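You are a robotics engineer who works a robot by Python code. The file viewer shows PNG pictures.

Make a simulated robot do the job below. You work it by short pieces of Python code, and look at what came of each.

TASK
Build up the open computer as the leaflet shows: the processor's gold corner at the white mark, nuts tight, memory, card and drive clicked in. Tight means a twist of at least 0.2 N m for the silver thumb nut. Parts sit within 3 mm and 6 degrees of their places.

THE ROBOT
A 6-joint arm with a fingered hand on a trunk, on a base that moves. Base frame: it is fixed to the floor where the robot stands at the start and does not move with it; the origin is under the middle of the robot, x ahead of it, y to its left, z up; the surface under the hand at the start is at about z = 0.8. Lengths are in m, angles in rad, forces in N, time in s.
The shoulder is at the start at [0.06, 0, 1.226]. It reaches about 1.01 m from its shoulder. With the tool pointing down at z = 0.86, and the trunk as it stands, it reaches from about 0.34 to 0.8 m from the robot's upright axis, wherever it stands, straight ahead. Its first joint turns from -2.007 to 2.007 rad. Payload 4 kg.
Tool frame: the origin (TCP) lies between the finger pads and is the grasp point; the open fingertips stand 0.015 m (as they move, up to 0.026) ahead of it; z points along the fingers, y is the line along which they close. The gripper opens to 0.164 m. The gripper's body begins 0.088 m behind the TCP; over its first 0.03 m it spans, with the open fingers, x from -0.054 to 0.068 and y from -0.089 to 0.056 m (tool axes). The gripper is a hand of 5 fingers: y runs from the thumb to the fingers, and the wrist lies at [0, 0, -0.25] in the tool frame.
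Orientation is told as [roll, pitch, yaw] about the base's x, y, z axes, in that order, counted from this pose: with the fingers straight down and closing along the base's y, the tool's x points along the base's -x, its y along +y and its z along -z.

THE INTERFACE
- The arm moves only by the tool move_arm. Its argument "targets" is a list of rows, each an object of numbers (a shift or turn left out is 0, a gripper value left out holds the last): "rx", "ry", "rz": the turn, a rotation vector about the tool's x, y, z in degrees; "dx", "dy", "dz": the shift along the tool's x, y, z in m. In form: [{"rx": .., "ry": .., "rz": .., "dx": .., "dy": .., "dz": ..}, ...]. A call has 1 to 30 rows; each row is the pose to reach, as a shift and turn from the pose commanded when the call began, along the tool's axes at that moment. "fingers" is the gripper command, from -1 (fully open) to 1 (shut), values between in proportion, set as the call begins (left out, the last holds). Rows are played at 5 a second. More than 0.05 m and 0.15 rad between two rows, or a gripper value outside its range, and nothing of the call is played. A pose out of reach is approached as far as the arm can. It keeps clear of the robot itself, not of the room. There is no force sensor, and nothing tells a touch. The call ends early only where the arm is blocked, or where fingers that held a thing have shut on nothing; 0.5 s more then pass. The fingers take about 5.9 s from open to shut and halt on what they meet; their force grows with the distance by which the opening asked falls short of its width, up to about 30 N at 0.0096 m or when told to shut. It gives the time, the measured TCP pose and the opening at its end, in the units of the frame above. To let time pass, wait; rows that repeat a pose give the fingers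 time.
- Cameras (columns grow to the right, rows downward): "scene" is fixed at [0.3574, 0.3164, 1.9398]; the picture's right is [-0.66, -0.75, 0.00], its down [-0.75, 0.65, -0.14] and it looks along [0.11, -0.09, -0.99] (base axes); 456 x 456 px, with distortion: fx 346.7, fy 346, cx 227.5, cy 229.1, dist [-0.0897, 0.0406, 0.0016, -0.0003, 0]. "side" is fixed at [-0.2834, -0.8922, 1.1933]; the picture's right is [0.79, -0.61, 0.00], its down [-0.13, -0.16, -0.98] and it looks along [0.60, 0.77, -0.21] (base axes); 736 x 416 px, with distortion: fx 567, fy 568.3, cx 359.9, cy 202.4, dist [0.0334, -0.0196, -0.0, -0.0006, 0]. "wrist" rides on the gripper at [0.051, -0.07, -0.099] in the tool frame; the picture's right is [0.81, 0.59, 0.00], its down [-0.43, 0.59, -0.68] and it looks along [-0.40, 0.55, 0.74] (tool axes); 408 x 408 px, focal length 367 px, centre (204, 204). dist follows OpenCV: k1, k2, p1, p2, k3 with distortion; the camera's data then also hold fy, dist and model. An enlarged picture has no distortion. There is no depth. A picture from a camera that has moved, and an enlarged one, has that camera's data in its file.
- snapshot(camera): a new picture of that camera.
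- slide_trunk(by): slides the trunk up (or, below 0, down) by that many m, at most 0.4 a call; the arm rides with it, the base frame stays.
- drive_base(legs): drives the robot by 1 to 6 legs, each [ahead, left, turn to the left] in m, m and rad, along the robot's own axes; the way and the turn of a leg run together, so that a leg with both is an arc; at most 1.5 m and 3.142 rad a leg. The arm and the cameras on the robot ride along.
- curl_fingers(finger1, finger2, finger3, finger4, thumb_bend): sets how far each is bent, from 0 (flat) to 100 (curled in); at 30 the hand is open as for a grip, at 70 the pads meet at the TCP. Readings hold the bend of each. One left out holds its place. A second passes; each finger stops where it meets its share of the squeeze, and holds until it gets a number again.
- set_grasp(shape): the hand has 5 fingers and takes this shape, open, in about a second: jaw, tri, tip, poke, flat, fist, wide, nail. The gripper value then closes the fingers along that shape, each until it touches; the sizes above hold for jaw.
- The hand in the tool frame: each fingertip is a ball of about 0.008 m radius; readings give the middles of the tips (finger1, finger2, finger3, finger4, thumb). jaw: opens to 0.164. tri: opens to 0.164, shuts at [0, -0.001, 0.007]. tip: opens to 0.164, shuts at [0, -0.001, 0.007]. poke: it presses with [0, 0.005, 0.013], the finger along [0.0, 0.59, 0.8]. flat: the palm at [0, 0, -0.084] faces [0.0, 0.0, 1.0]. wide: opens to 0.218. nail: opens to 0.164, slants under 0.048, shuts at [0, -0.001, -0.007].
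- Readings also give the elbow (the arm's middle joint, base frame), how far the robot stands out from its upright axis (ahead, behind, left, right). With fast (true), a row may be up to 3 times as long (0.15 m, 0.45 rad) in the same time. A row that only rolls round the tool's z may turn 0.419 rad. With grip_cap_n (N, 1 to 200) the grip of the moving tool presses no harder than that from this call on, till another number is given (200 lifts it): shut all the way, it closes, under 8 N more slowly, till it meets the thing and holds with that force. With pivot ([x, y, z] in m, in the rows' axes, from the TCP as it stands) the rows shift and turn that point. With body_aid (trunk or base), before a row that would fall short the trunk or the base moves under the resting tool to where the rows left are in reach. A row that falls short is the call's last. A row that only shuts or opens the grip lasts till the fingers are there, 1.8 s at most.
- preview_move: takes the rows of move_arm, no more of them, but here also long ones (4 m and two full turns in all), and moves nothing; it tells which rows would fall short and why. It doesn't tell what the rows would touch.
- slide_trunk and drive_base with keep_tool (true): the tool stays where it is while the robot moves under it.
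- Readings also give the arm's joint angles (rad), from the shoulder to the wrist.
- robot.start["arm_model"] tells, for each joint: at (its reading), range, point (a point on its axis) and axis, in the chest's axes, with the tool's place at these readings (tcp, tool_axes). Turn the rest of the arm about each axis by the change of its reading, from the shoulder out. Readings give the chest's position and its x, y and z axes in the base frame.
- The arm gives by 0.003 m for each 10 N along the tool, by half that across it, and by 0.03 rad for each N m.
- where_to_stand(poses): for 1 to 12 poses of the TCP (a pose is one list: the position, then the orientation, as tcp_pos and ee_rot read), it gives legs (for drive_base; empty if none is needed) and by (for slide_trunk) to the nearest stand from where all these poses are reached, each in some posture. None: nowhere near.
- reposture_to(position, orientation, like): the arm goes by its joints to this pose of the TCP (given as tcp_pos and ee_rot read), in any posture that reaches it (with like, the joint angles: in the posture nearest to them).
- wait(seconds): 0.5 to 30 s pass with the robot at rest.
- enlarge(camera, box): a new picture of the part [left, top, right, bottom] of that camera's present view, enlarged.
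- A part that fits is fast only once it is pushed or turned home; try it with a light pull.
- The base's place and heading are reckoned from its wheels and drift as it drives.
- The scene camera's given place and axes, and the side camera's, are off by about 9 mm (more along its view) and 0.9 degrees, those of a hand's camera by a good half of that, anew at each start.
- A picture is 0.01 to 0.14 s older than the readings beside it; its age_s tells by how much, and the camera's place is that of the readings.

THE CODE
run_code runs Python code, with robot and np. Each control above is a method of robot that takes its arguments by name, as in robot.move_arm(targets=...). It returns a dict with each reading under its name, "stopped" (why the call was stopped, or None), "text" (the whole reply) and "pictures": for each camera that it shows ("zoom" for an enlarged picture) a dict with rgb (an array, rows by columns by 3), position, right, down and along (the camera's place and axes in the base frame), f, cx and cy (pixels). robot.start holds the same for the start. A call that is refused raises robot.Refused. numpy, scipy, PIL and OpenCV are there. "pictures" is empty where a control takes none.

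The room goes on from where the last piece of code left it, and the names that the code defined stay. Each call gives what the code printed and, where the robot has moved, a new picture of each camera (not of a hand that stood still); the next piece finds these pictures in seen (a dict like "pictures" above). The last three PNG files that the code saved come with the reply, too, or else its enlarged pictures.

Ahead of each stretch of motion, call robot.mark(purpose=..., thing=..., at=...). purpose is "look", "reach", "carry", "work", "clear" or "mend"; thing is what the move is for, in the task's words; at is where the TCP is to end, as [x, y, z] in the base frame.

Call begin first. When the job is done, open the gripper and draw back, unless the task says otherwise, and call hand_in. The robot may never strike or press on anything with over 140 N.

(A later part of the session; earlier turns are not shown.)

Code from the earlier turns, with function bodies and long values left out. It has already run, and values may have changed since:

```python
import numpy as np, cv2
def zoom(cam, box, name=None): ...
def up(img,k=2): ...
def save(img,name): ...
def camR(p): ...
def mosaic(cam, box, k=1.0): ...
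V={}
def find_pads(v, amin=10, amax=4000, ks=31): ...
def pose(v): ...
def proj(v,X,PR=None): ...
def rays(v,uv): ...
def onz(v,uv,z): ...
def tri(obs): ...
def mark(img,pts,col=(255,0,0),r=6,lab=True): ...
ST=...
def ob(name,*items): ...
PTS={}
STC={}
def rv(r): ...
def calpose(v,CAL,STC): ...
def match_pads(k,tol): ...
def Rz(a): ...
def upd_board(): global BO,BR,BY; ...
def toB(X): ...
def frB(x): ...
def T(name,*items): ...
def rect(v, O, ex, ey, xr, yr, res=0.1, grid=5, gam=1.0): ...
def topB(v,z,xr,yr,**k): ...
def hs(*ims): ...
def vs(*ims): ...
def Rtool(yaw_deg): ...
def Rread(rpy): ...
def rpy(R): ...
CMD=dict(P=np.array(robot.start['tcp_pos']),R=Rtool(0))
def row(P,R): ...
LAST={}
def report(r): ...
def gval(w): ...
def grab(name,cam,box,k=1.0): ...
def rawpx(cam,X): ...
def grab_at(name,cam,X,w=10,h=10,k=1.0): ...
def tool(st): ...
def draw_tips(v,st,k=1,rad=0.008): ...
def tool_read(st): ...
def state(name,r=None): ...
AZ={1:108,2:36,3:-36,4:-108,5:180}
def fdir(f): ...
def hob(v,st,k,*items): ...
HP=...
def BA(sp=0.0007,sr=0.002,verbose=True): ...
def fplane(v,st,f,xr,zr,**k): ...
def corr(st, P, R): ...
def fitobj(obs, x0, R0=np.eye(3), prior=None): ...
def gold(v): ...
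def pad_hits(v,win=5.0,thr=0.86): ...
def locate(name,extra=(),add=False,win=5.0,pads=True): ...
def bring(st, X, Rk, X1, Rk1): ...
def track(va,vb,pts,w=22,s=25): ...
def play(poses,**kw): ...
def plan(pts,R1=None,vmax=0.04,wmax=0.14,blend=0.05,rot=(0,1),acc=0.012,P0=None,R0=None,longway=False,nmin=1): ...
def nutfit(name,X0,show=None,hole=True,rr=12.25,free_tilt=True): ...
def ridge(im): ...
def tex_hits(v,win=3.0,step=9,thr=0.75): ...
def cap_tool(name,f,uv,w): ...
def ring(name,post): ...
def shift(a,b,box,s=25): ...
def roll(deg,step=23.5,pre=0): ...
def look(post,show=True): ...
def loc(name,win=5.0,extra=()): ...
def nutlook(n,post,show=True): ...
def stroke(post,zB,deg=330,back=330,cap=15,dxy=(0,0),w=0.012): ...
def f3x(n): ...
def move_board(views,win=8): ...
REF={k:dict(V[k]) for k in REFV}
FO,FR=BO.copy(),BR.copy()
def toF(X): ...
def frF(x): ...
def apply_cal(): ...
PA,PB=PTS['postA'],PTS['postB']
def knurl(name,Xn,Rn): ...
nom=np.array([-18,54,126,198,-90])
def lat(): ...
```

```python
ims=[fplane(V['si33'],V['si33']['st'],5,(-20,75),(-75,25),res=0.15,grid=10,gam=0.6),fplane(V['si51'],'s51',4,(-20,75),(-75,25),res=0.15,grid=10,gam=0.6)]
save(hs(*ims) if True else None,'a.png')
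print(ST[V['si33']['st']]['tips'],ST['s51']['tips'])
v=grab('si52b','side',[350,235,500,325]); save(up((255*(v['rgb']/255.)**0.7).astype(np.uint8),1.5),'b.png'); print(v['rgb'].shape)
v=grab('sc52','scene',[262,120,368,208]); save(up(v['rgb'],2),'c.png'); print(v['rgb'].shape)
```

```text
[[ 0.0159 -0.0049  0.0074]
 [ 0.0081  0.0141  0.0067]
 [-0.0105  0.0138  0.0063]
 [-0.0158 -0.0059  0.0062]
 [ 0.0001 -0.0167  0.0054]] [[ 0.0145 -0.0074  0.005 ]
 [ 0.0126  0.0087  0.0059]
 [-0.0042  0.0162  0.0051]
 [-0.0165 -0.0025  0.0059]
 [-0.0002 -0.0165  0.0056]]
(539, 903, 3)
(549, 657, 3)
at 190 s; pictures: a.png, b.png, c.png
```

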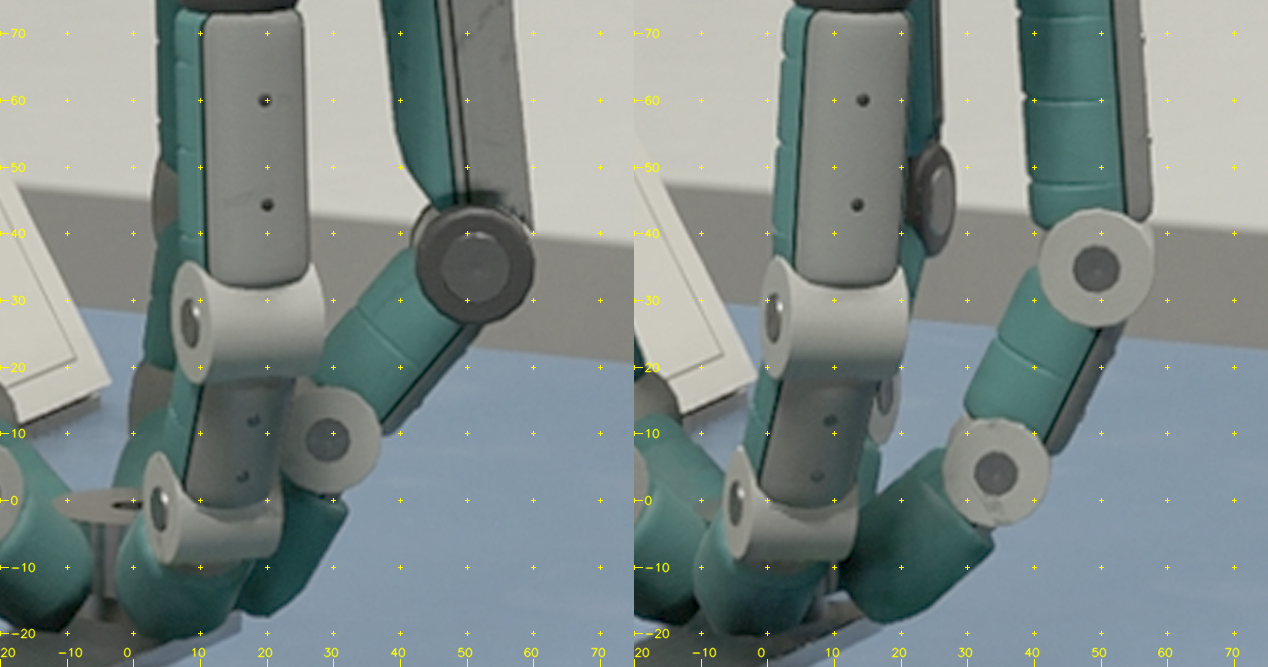

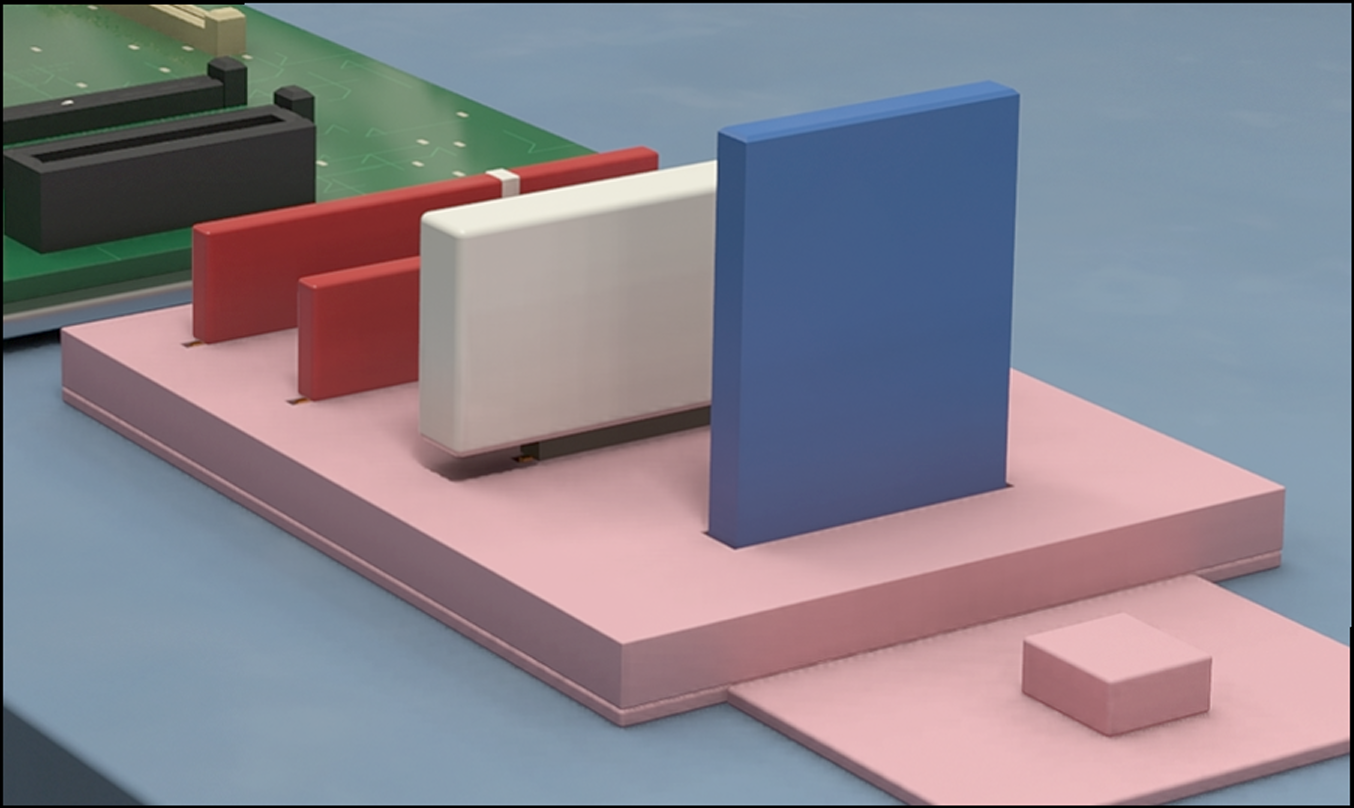

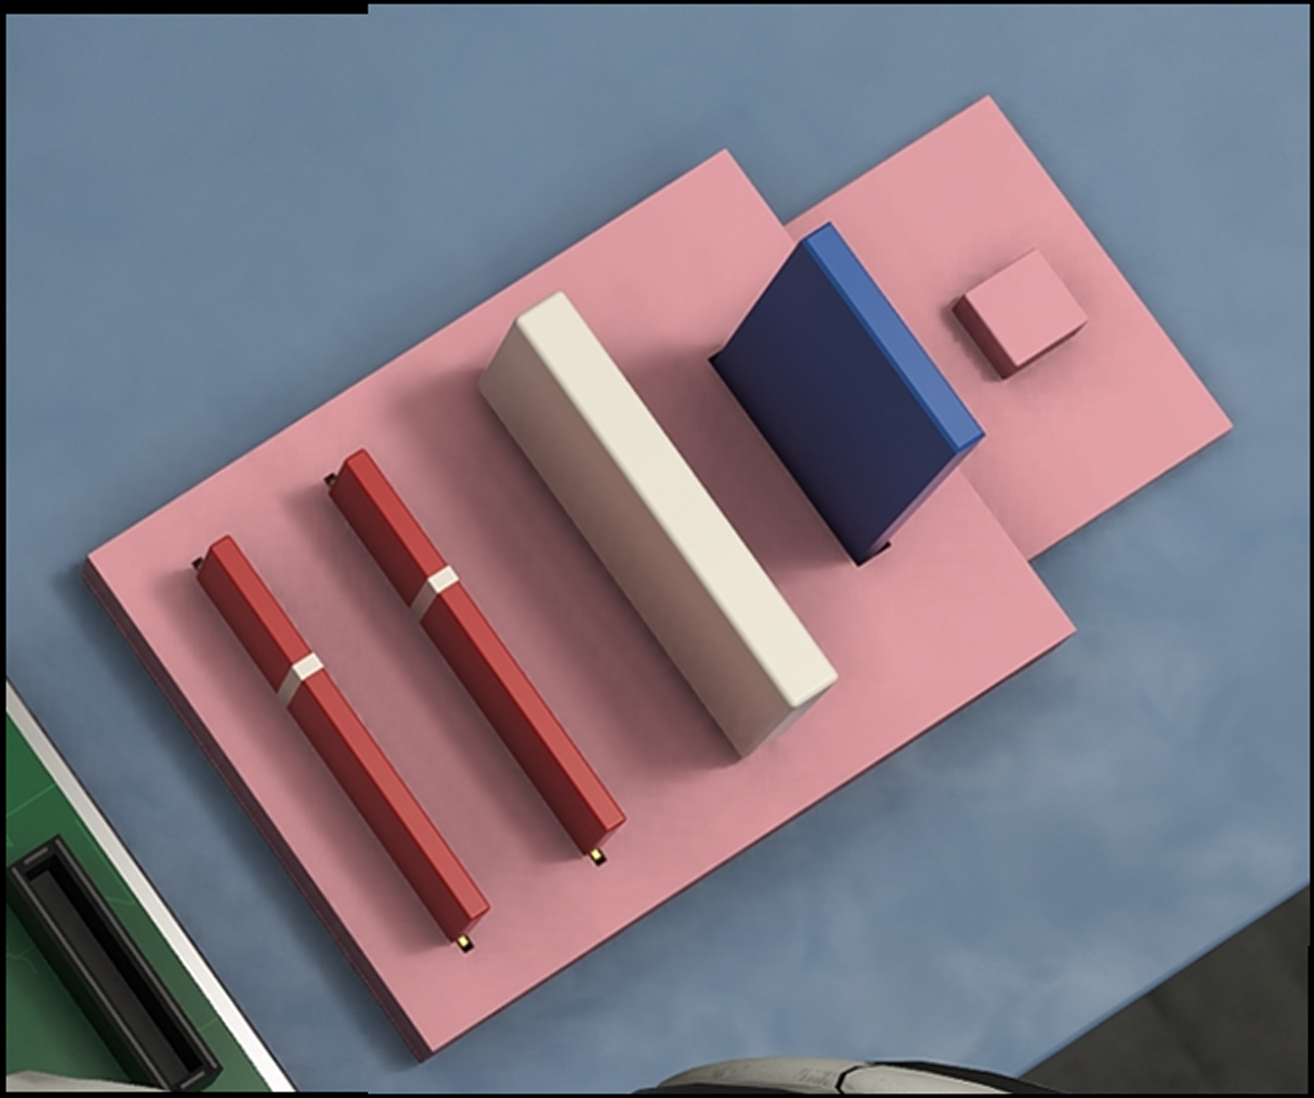

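```python
def topF(v,z,xr,yr,**k): return rect(v,frF([0,0,z]),FR[:,0],FR[:,1],xr,yr,**k)
def faceF(v,y,xr,zr,**k): return rect(v,frF([0,y,0]),FR[:,0],[0,0,1],xr,zr,**k)
def faceB(v,y,xr,zr,**k): return rect(v,frB([0,y,0]),BR[:,0],[0,0,1],xr,zr,**k)
def TF(name,*items):
    X,e=tri([(V[v],np.array([u,w])/k) for v,u,w,k in items]); print(name,'F',np.round(toF(X),1),e); return X
TF('m1 mark',('si52b',503,173,1.5),('sc52',308,665.5,2))
TF('m1 -x end',('si52b',201,226,1.5),('sc52',479,916,2))
TF('m1 +x end',('si52b',649,149,1.5),('sc52',220,541,2))
TF('m2 -x end',('si52b',307,280,1.5),('sc52',615,825,2))
TF('card -x end',('si52b',441,222,1.5),('sc52',814,693,2))
save(topF(V['sc52'],29.5,(-75,75),(-275,-195),res=0.12,grid=5),'a.png')
print(list(REF.keys()))
save(vs(*[topB(REF[k],8.06,(-100,60),(-85,-28),res=0.12,grid=5,gam=0.5) for k in ['w0b','w11']]),'b.png')
```

```text
m1 mark F [  20.3 -214.5   29.3] [0.01, 0.01]
m1 -x end F [ -62.1 -213.7   29.1] [0.42, 0.42]
m1 +x end F [  62.5 -214.4   28.9] [0.1, 0.1]
m2 -x end F [ -61.9 -258.8   29.1] [0.07, 0.07]
card -x end F [ -63.7 -313.5   57.3] [0.17, 0.17]
['w0b', 'w0', 'w11', 'w14', 'w19']
at 190 s; pictures: a.png, b.png
```

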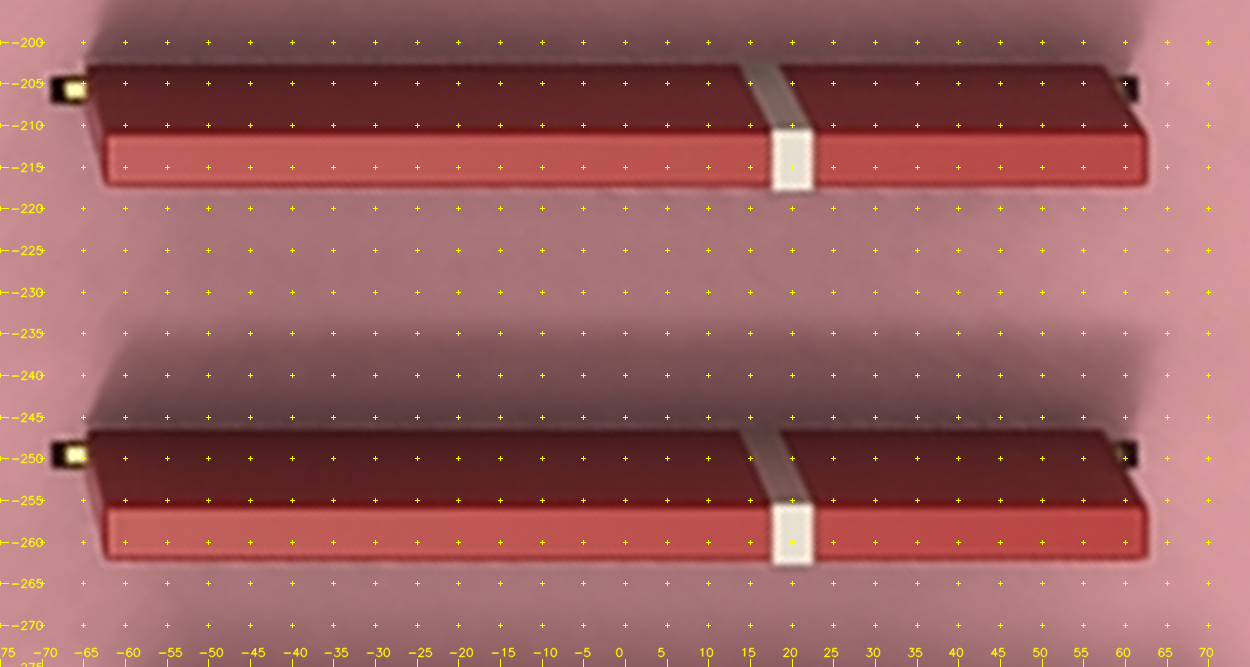

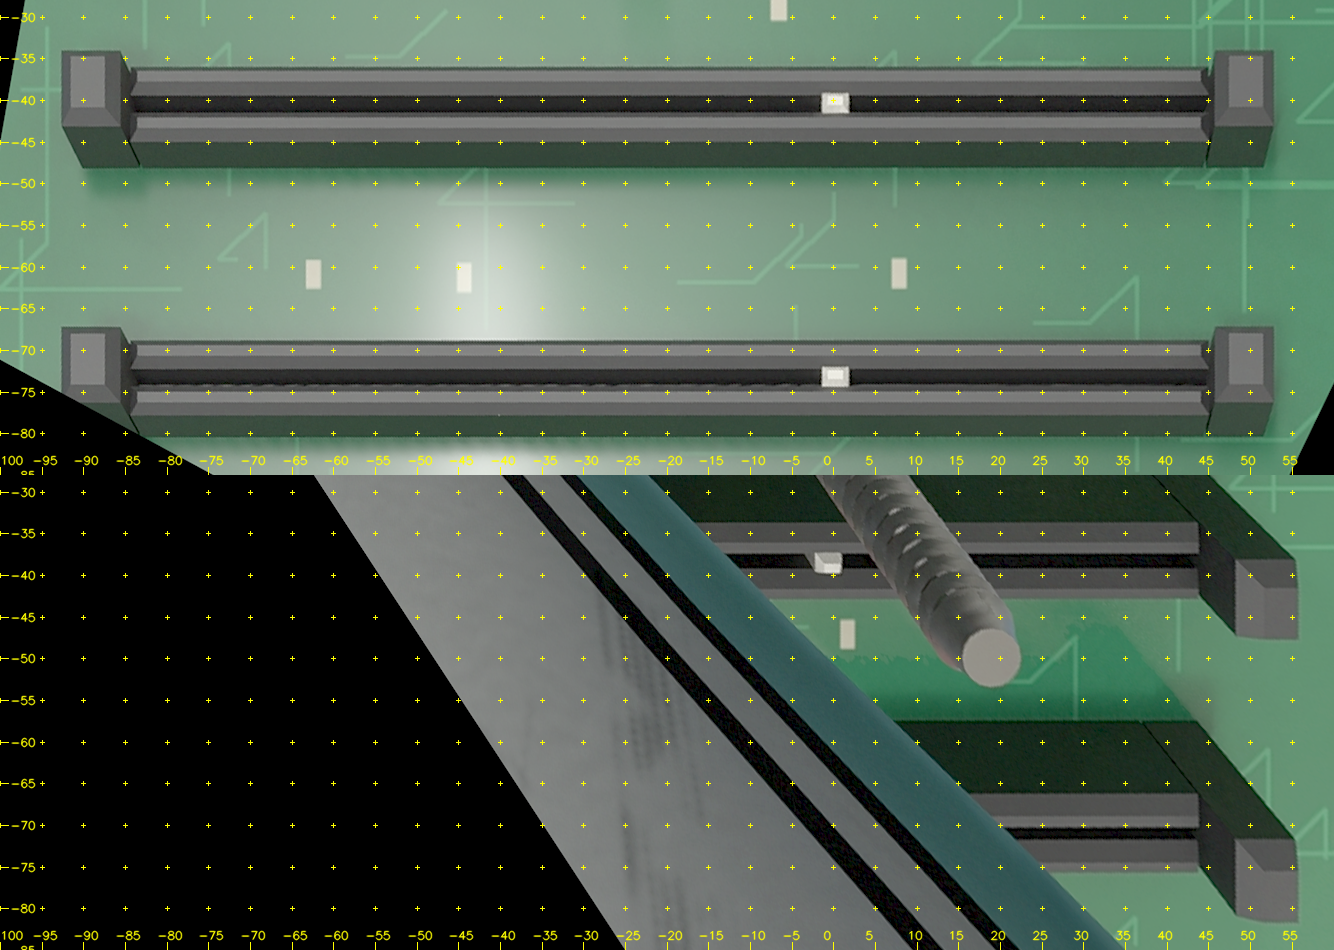

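```python
for k,v in REF.items():
    h=pad_hits(v,3,0.9); e=np.array([proj(v,PTS[a])[0]-u for a,u,*_ in h]); print(k,len(h),np.round(toB(v['P']),1),np.round(e.mean(0),2),np.round(e.std(0),2))
print(np.round(toB(V['w50']['P']),1))
ims=[]
for v in [REF['w0b'],REF['w19'],V['w50'],V['w45']]:
    ims.append(topB(v,7.0,(-100,60),(-82,-30),res=0.12,grid=5,gam=0.5))
save(vs(*ims),'b.png')
```

```text
w0b 18 [   3.9 -235.8  399.6] [-0.05  0.  ] [0.1 0.1]
w0 30 [   3.9 -235.8  399.6] [-0.01 -0.02] [0.07 0.07]
w11 12 [-96.8 111.7 134.3] [ 0. -0.] [0.12 0.07]
w14 17 [-112.6  201.6  216.2] [0. 0.] [0.08 0.05]
w19 11 [-95.8 111.6 144.8] [ 0.01 -0.01] [0.07 0.06]
[-19.  196.4 170.1]
at 190 s; pictures: b.png
```

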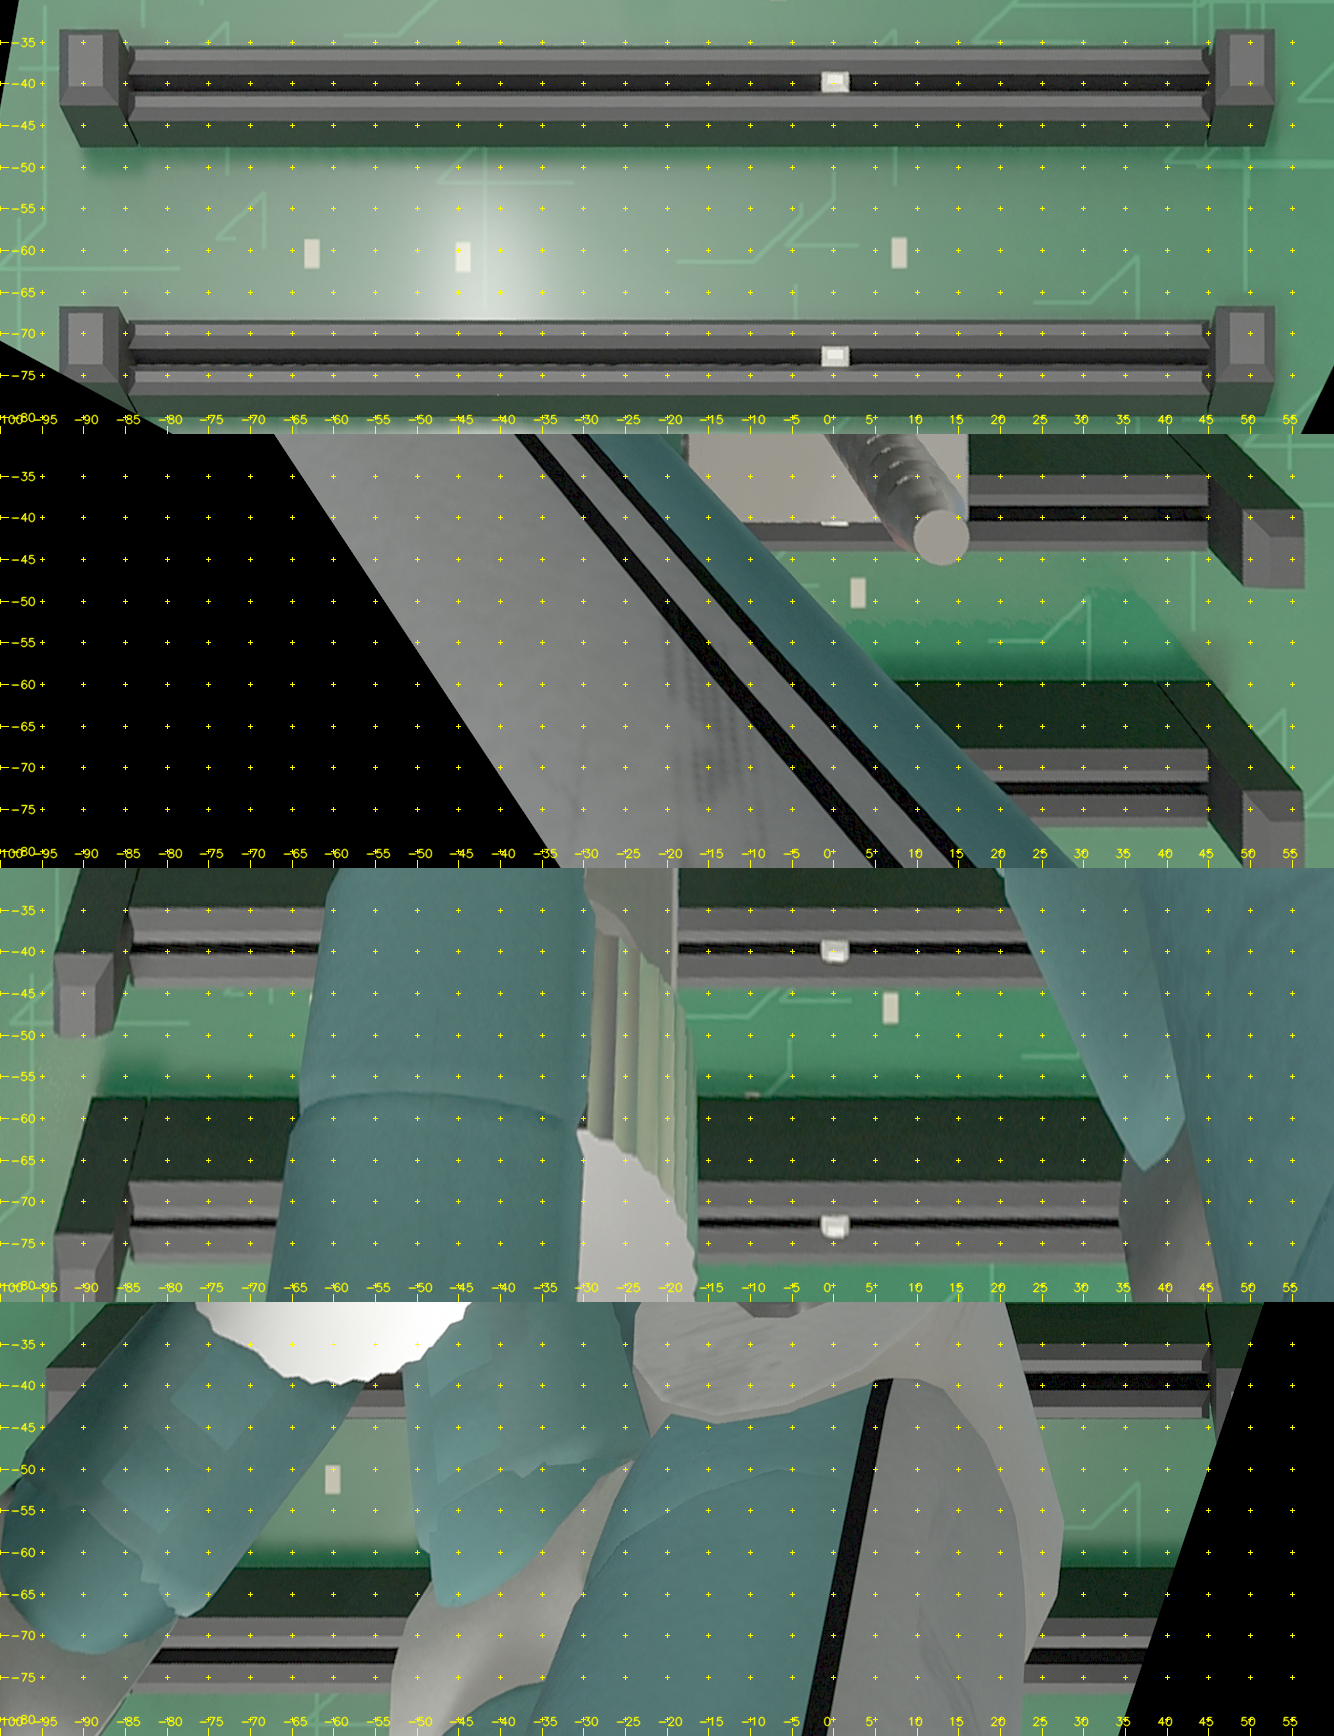

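```python
SL=[np.array([-19.8,-39.85,7.0]),np.array([-19.8,-72.8,7.0])]
MF=[np.array([0.15,-214.2,29.2]),np.array([0.15,-259.0,29.2])]
FY=np.degrees(np.arctan2(FR[1,0],FR[0,0])); print(FY,BY)
P=CMD['P']+[0,0,0.045]
robot.mark(purpose='clear',thing='silver thumb nut',at=[float(x) for x in P])
play([(CMD['P'],CMD['R'])]*4+plan([P],vmax=0.02,acc=0.008),fingers=gval(0.040))
H=frF(MF[0]+[19,1.5,30])
robot.mark(purpose='reach',thing='memory',at=[float(x) for x in H])
r=robot.set_grasp(shape='tri'); report(r)
pl=plan([frF([15,-190,112]),H],Rtool(FY+180),vmax=0.02,acc=0.005,blend=0.06); print(len(pl))
play(pl,fingers=gval(0.022)); state('s53')
```

```text
-7.748918740710867 -0.12663287516987745
t 192.7 stopped None tcp [0.4783, 0.2729, 0.925] rot [  0.4    0.   160.14] | read-cmd mm [ 0.3  0.  -0.2] deg [-0.38  0.14  0.14]
  grip 0.0392 [60.0, 60.0, 60.0, 60.0, 60.0] q [-0.414, 0.552, 0.0, 2.063, -0.007, 0.529, 2.337] chest [0.0018, 0.0926, 1.2259]
  tips [[27.7, -7.7, 6.8], [17.0, 22.5, 6.6], [-16.7, 23.3, 6.7], [-26.7, -9.0, 6.6], [0.9, -27.8, 7.4]]
t 193.6 stopped None tcp [0.4782, 0.2729, 0.9247] rot [  0.4   -0.06 160.14] | read-cmd mm [ 0.2  0.  -0.5] deg [-0.36  0.19  0.14]
  grip 0.155 [11.0, 31.0, 31.0, 11.0, 32.0] q [-0.414, 0.553, 0.0, 2.063, -0.007, 0.531, 2.337] chest [0.0019, 0.0927, 1.2259]
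  tips [[107.0, -35.5, -5.6], [51.9, 71.0, 7.0], [-52.0, 71.2, 6.9], [-107.2, -35.2, -6.0], [0.1, -89.1, 6.3]]
22
t 198.6 stopped None tcp [0.485, -0.0469, 0.874] rot [  0.06  -0.11 172.  ] | read-cmd mm [-0.8 -1.9  0.8] deg [-0.04  0.12 -0.25]
  grip 0.0221 [0.0, 65.0, 65.0, 6.0, 64.0] q [0.309, 0.663, 0.0, 2.068, 0.002, 0.41, 1.398] chest [0.003, 0.0894, 1.2252]
  tips [[111.9, -36.4, -10.2], [10.8, 14.9, 5.9], [-10.4, 15.3, 7.1], [-109.4, -35.8, -6.6], [0.5, -19.8, 5.0]]
s53 cam-derived tcp [ 0.4842 -0.046   0.873 ] rpy [ -0.06  -0.11 172.02] | minus cmd [-1.6 -1.  -0.2] [ 0.08  0.1  -0.23]
at 199 s; pictures: scene, wrist, side
```

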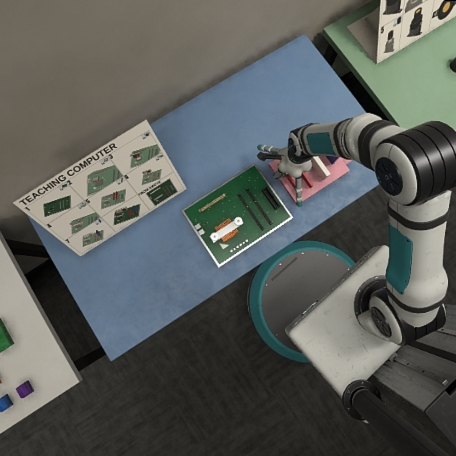

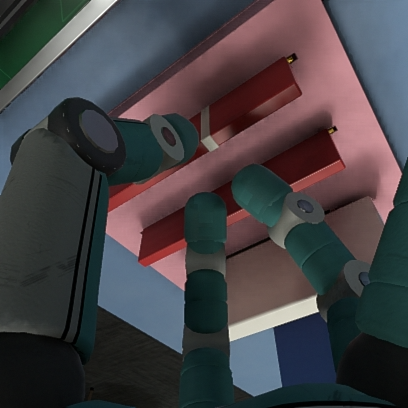

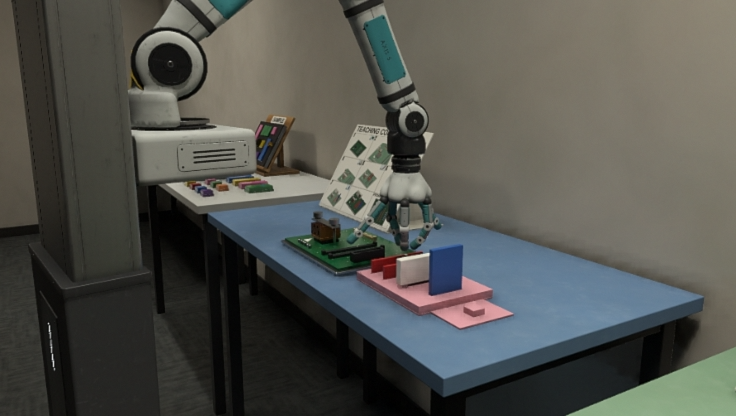

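```python
v=grab('w53','wrist',[0,0,408,408],k=1.5); STC.setdefault('s53',np.zeros(6))
save(vs(topF(v,29.2,(-75,75),(-275,-190),res=0.12,grid=5,gam=0.6),faceF(v,-214.2+1,(-75,75),(-5,35),res=0.12,grid=5,gam=0.6)),'a.png')
print(toF(tool('s53')[0]))
grab('sc53','scene',[175,160,300,272]); v=grab('si53','side',[278,205,401,275]); move_board(['sc53','si53']); apply_cal(); PA,PB=PTS['postA'],PTS['postB']; print(BO,np.degrees(BY))
save(rect(v,frB([-29.8,0,0]),-BR[:,1],[0,0,1],(-135,10),(-5,75),res=0.12,grid=5,gam=0.6),'b.png')
save(up(V['sc53']['rgb'],1.6),'c.png')
```

```text
[  17.6754 -213.9406   58.9878]
34 shift mm [-0.0415  0.01  ] deg -0.012044915981033867 med res 0.05006637387708679
47 shift mm [ 0.0205 -0.0069] deg 0.006454358840977623 med res 0.042441359500855924
[0.4941 0.1636 0.814 ] -7.2611198519810225
at 199 s; pictures: a.png, b.png, c.png
```

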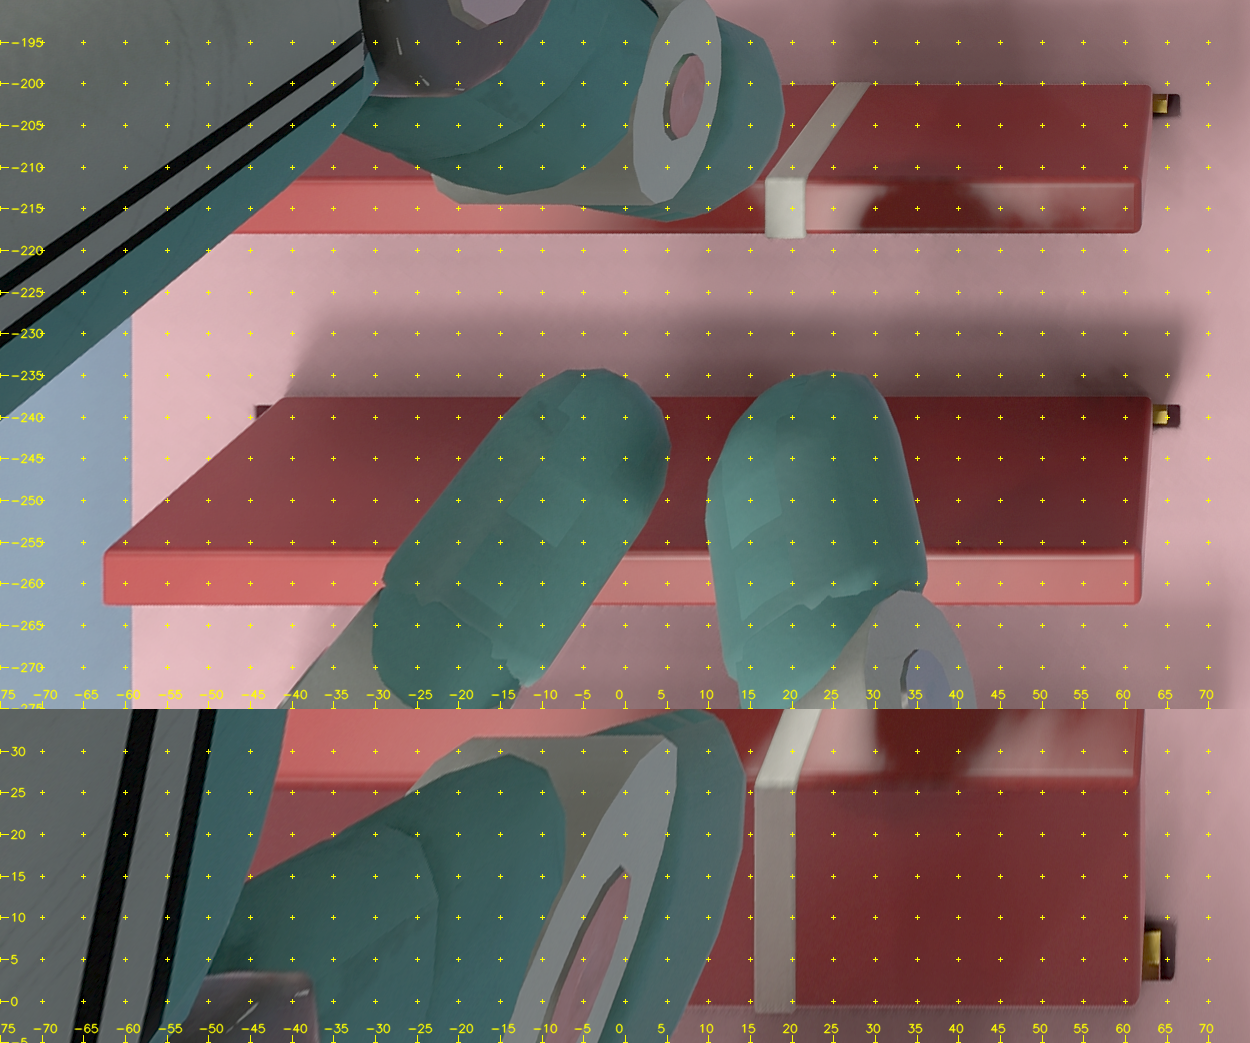

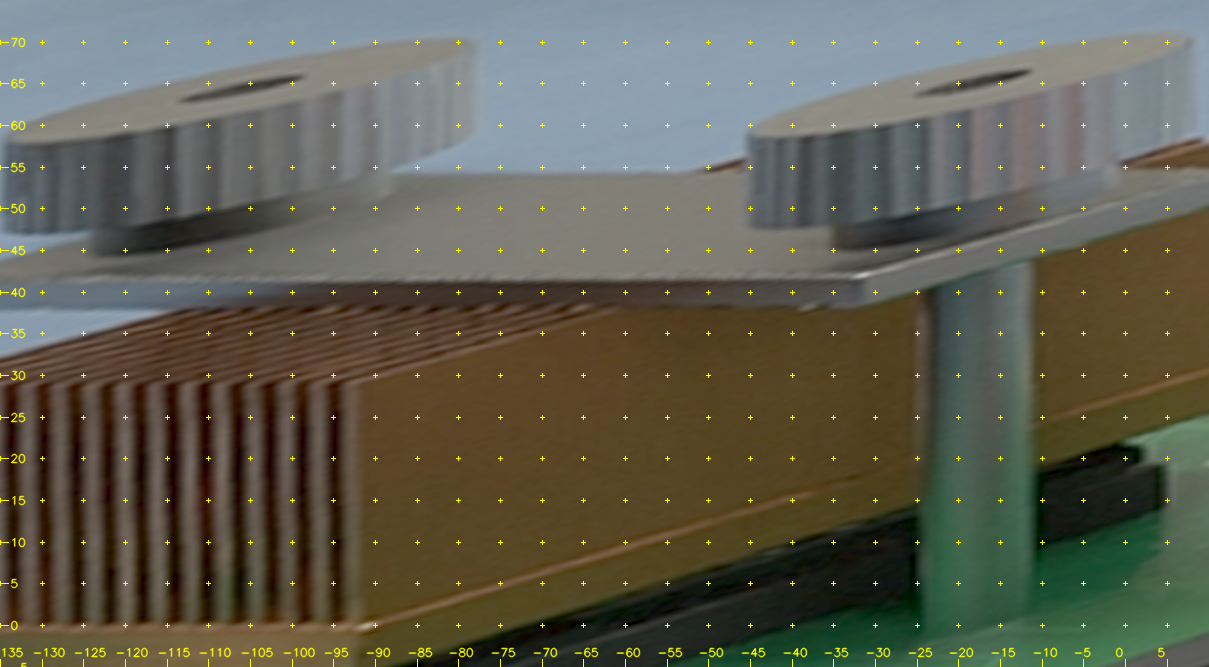

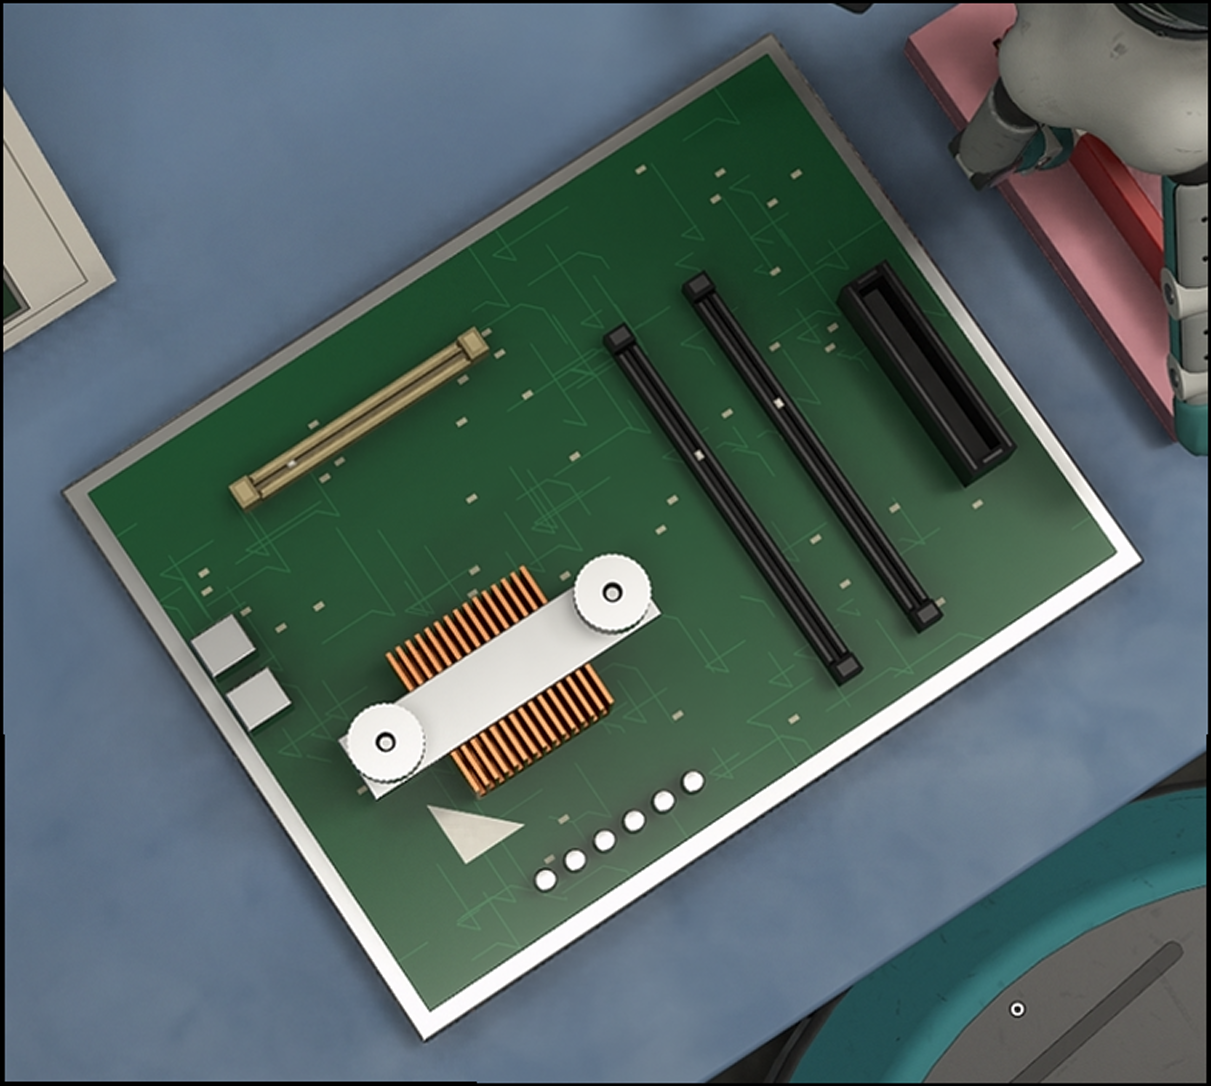

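```python
G=frF([19.15,-215.2,28.5])+FR@np.array([0.4,0.6,0.3])*1e-3
robot.mark(purpose='reach',thing='memory',at=[float(x) for x in G])
play(plan([G],vmax=0.012,acc=0.005))
play([(CMD['P'],CMD['R'])],fingers=1.0,grip_cap_n=20); state('s54')
v=grab('w54','wrist',[0,0,408,408],k=1.5); save((255*(v['rgb']/255.)**0.6).astype(np.uint8),'a.png')
v=grab_at('si54','side',frF([0,-214,30])); save(up((255*(v['rgb']/255.)**0.6).astype(np.uint8),2),'b.png')
```

```text
t 200.1 stopped None tcp [0.4849, -0.0473, 0.8442] rot [  0.06  -0.11 172.  ] | read-cmd mm [-1.  -0.4  1.4] deg [-0.04  0.12 -0.25]
  grip 0.0221 [0.0, 65.0, 65.0, 6.0, 64.0] q [0.314, 0.744, 0.0, 2.04, 0.002, 0.36, 1.393] chest [0.0031, 0.0893, 1.2252]
  tips [[112.6, -36.4, -11.4], [10.8, 14.9, 5.9], [-10.4, 15.3, 7.1], [-109.4, -35.8, -6.6], [0.5, -19.8, 5.0]]
t 201.8 stopped None tcp [0.4846, -0.0473, 0.8441] rot [  0.06  -0.11 172.  ] | read-cmd mm [-1.3 -0.4  1.3] deg [-0.04  0.12 -0.25]
  grip 0.0055 [15.0, 69.0, 69.0, 16.0, 68.0] q [0.314, 0.744, 0.0, 2.04, 0.002, 0.358, 1.393] chest [0.0031, 0.0893, 1.2252]
  tips [[103.0, -33.2, -2.3], [6.3, 8.3, 5.8], [-6.2, 7.9, 5.6], [-100.8, -32.7, -1.0], [-0.5, -8.3, 6.4]]
s54 cam-derived tcp [ 0.4849 -0.0482  0.8427] rpy [ -0.07  -0.17 171.92] | minus cmd [-1.1 -1.3 -0.2] [ 0.09  0.16 -0.33]
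at 202 s; pictures: scene, wrist, side, a.png, b.png
```

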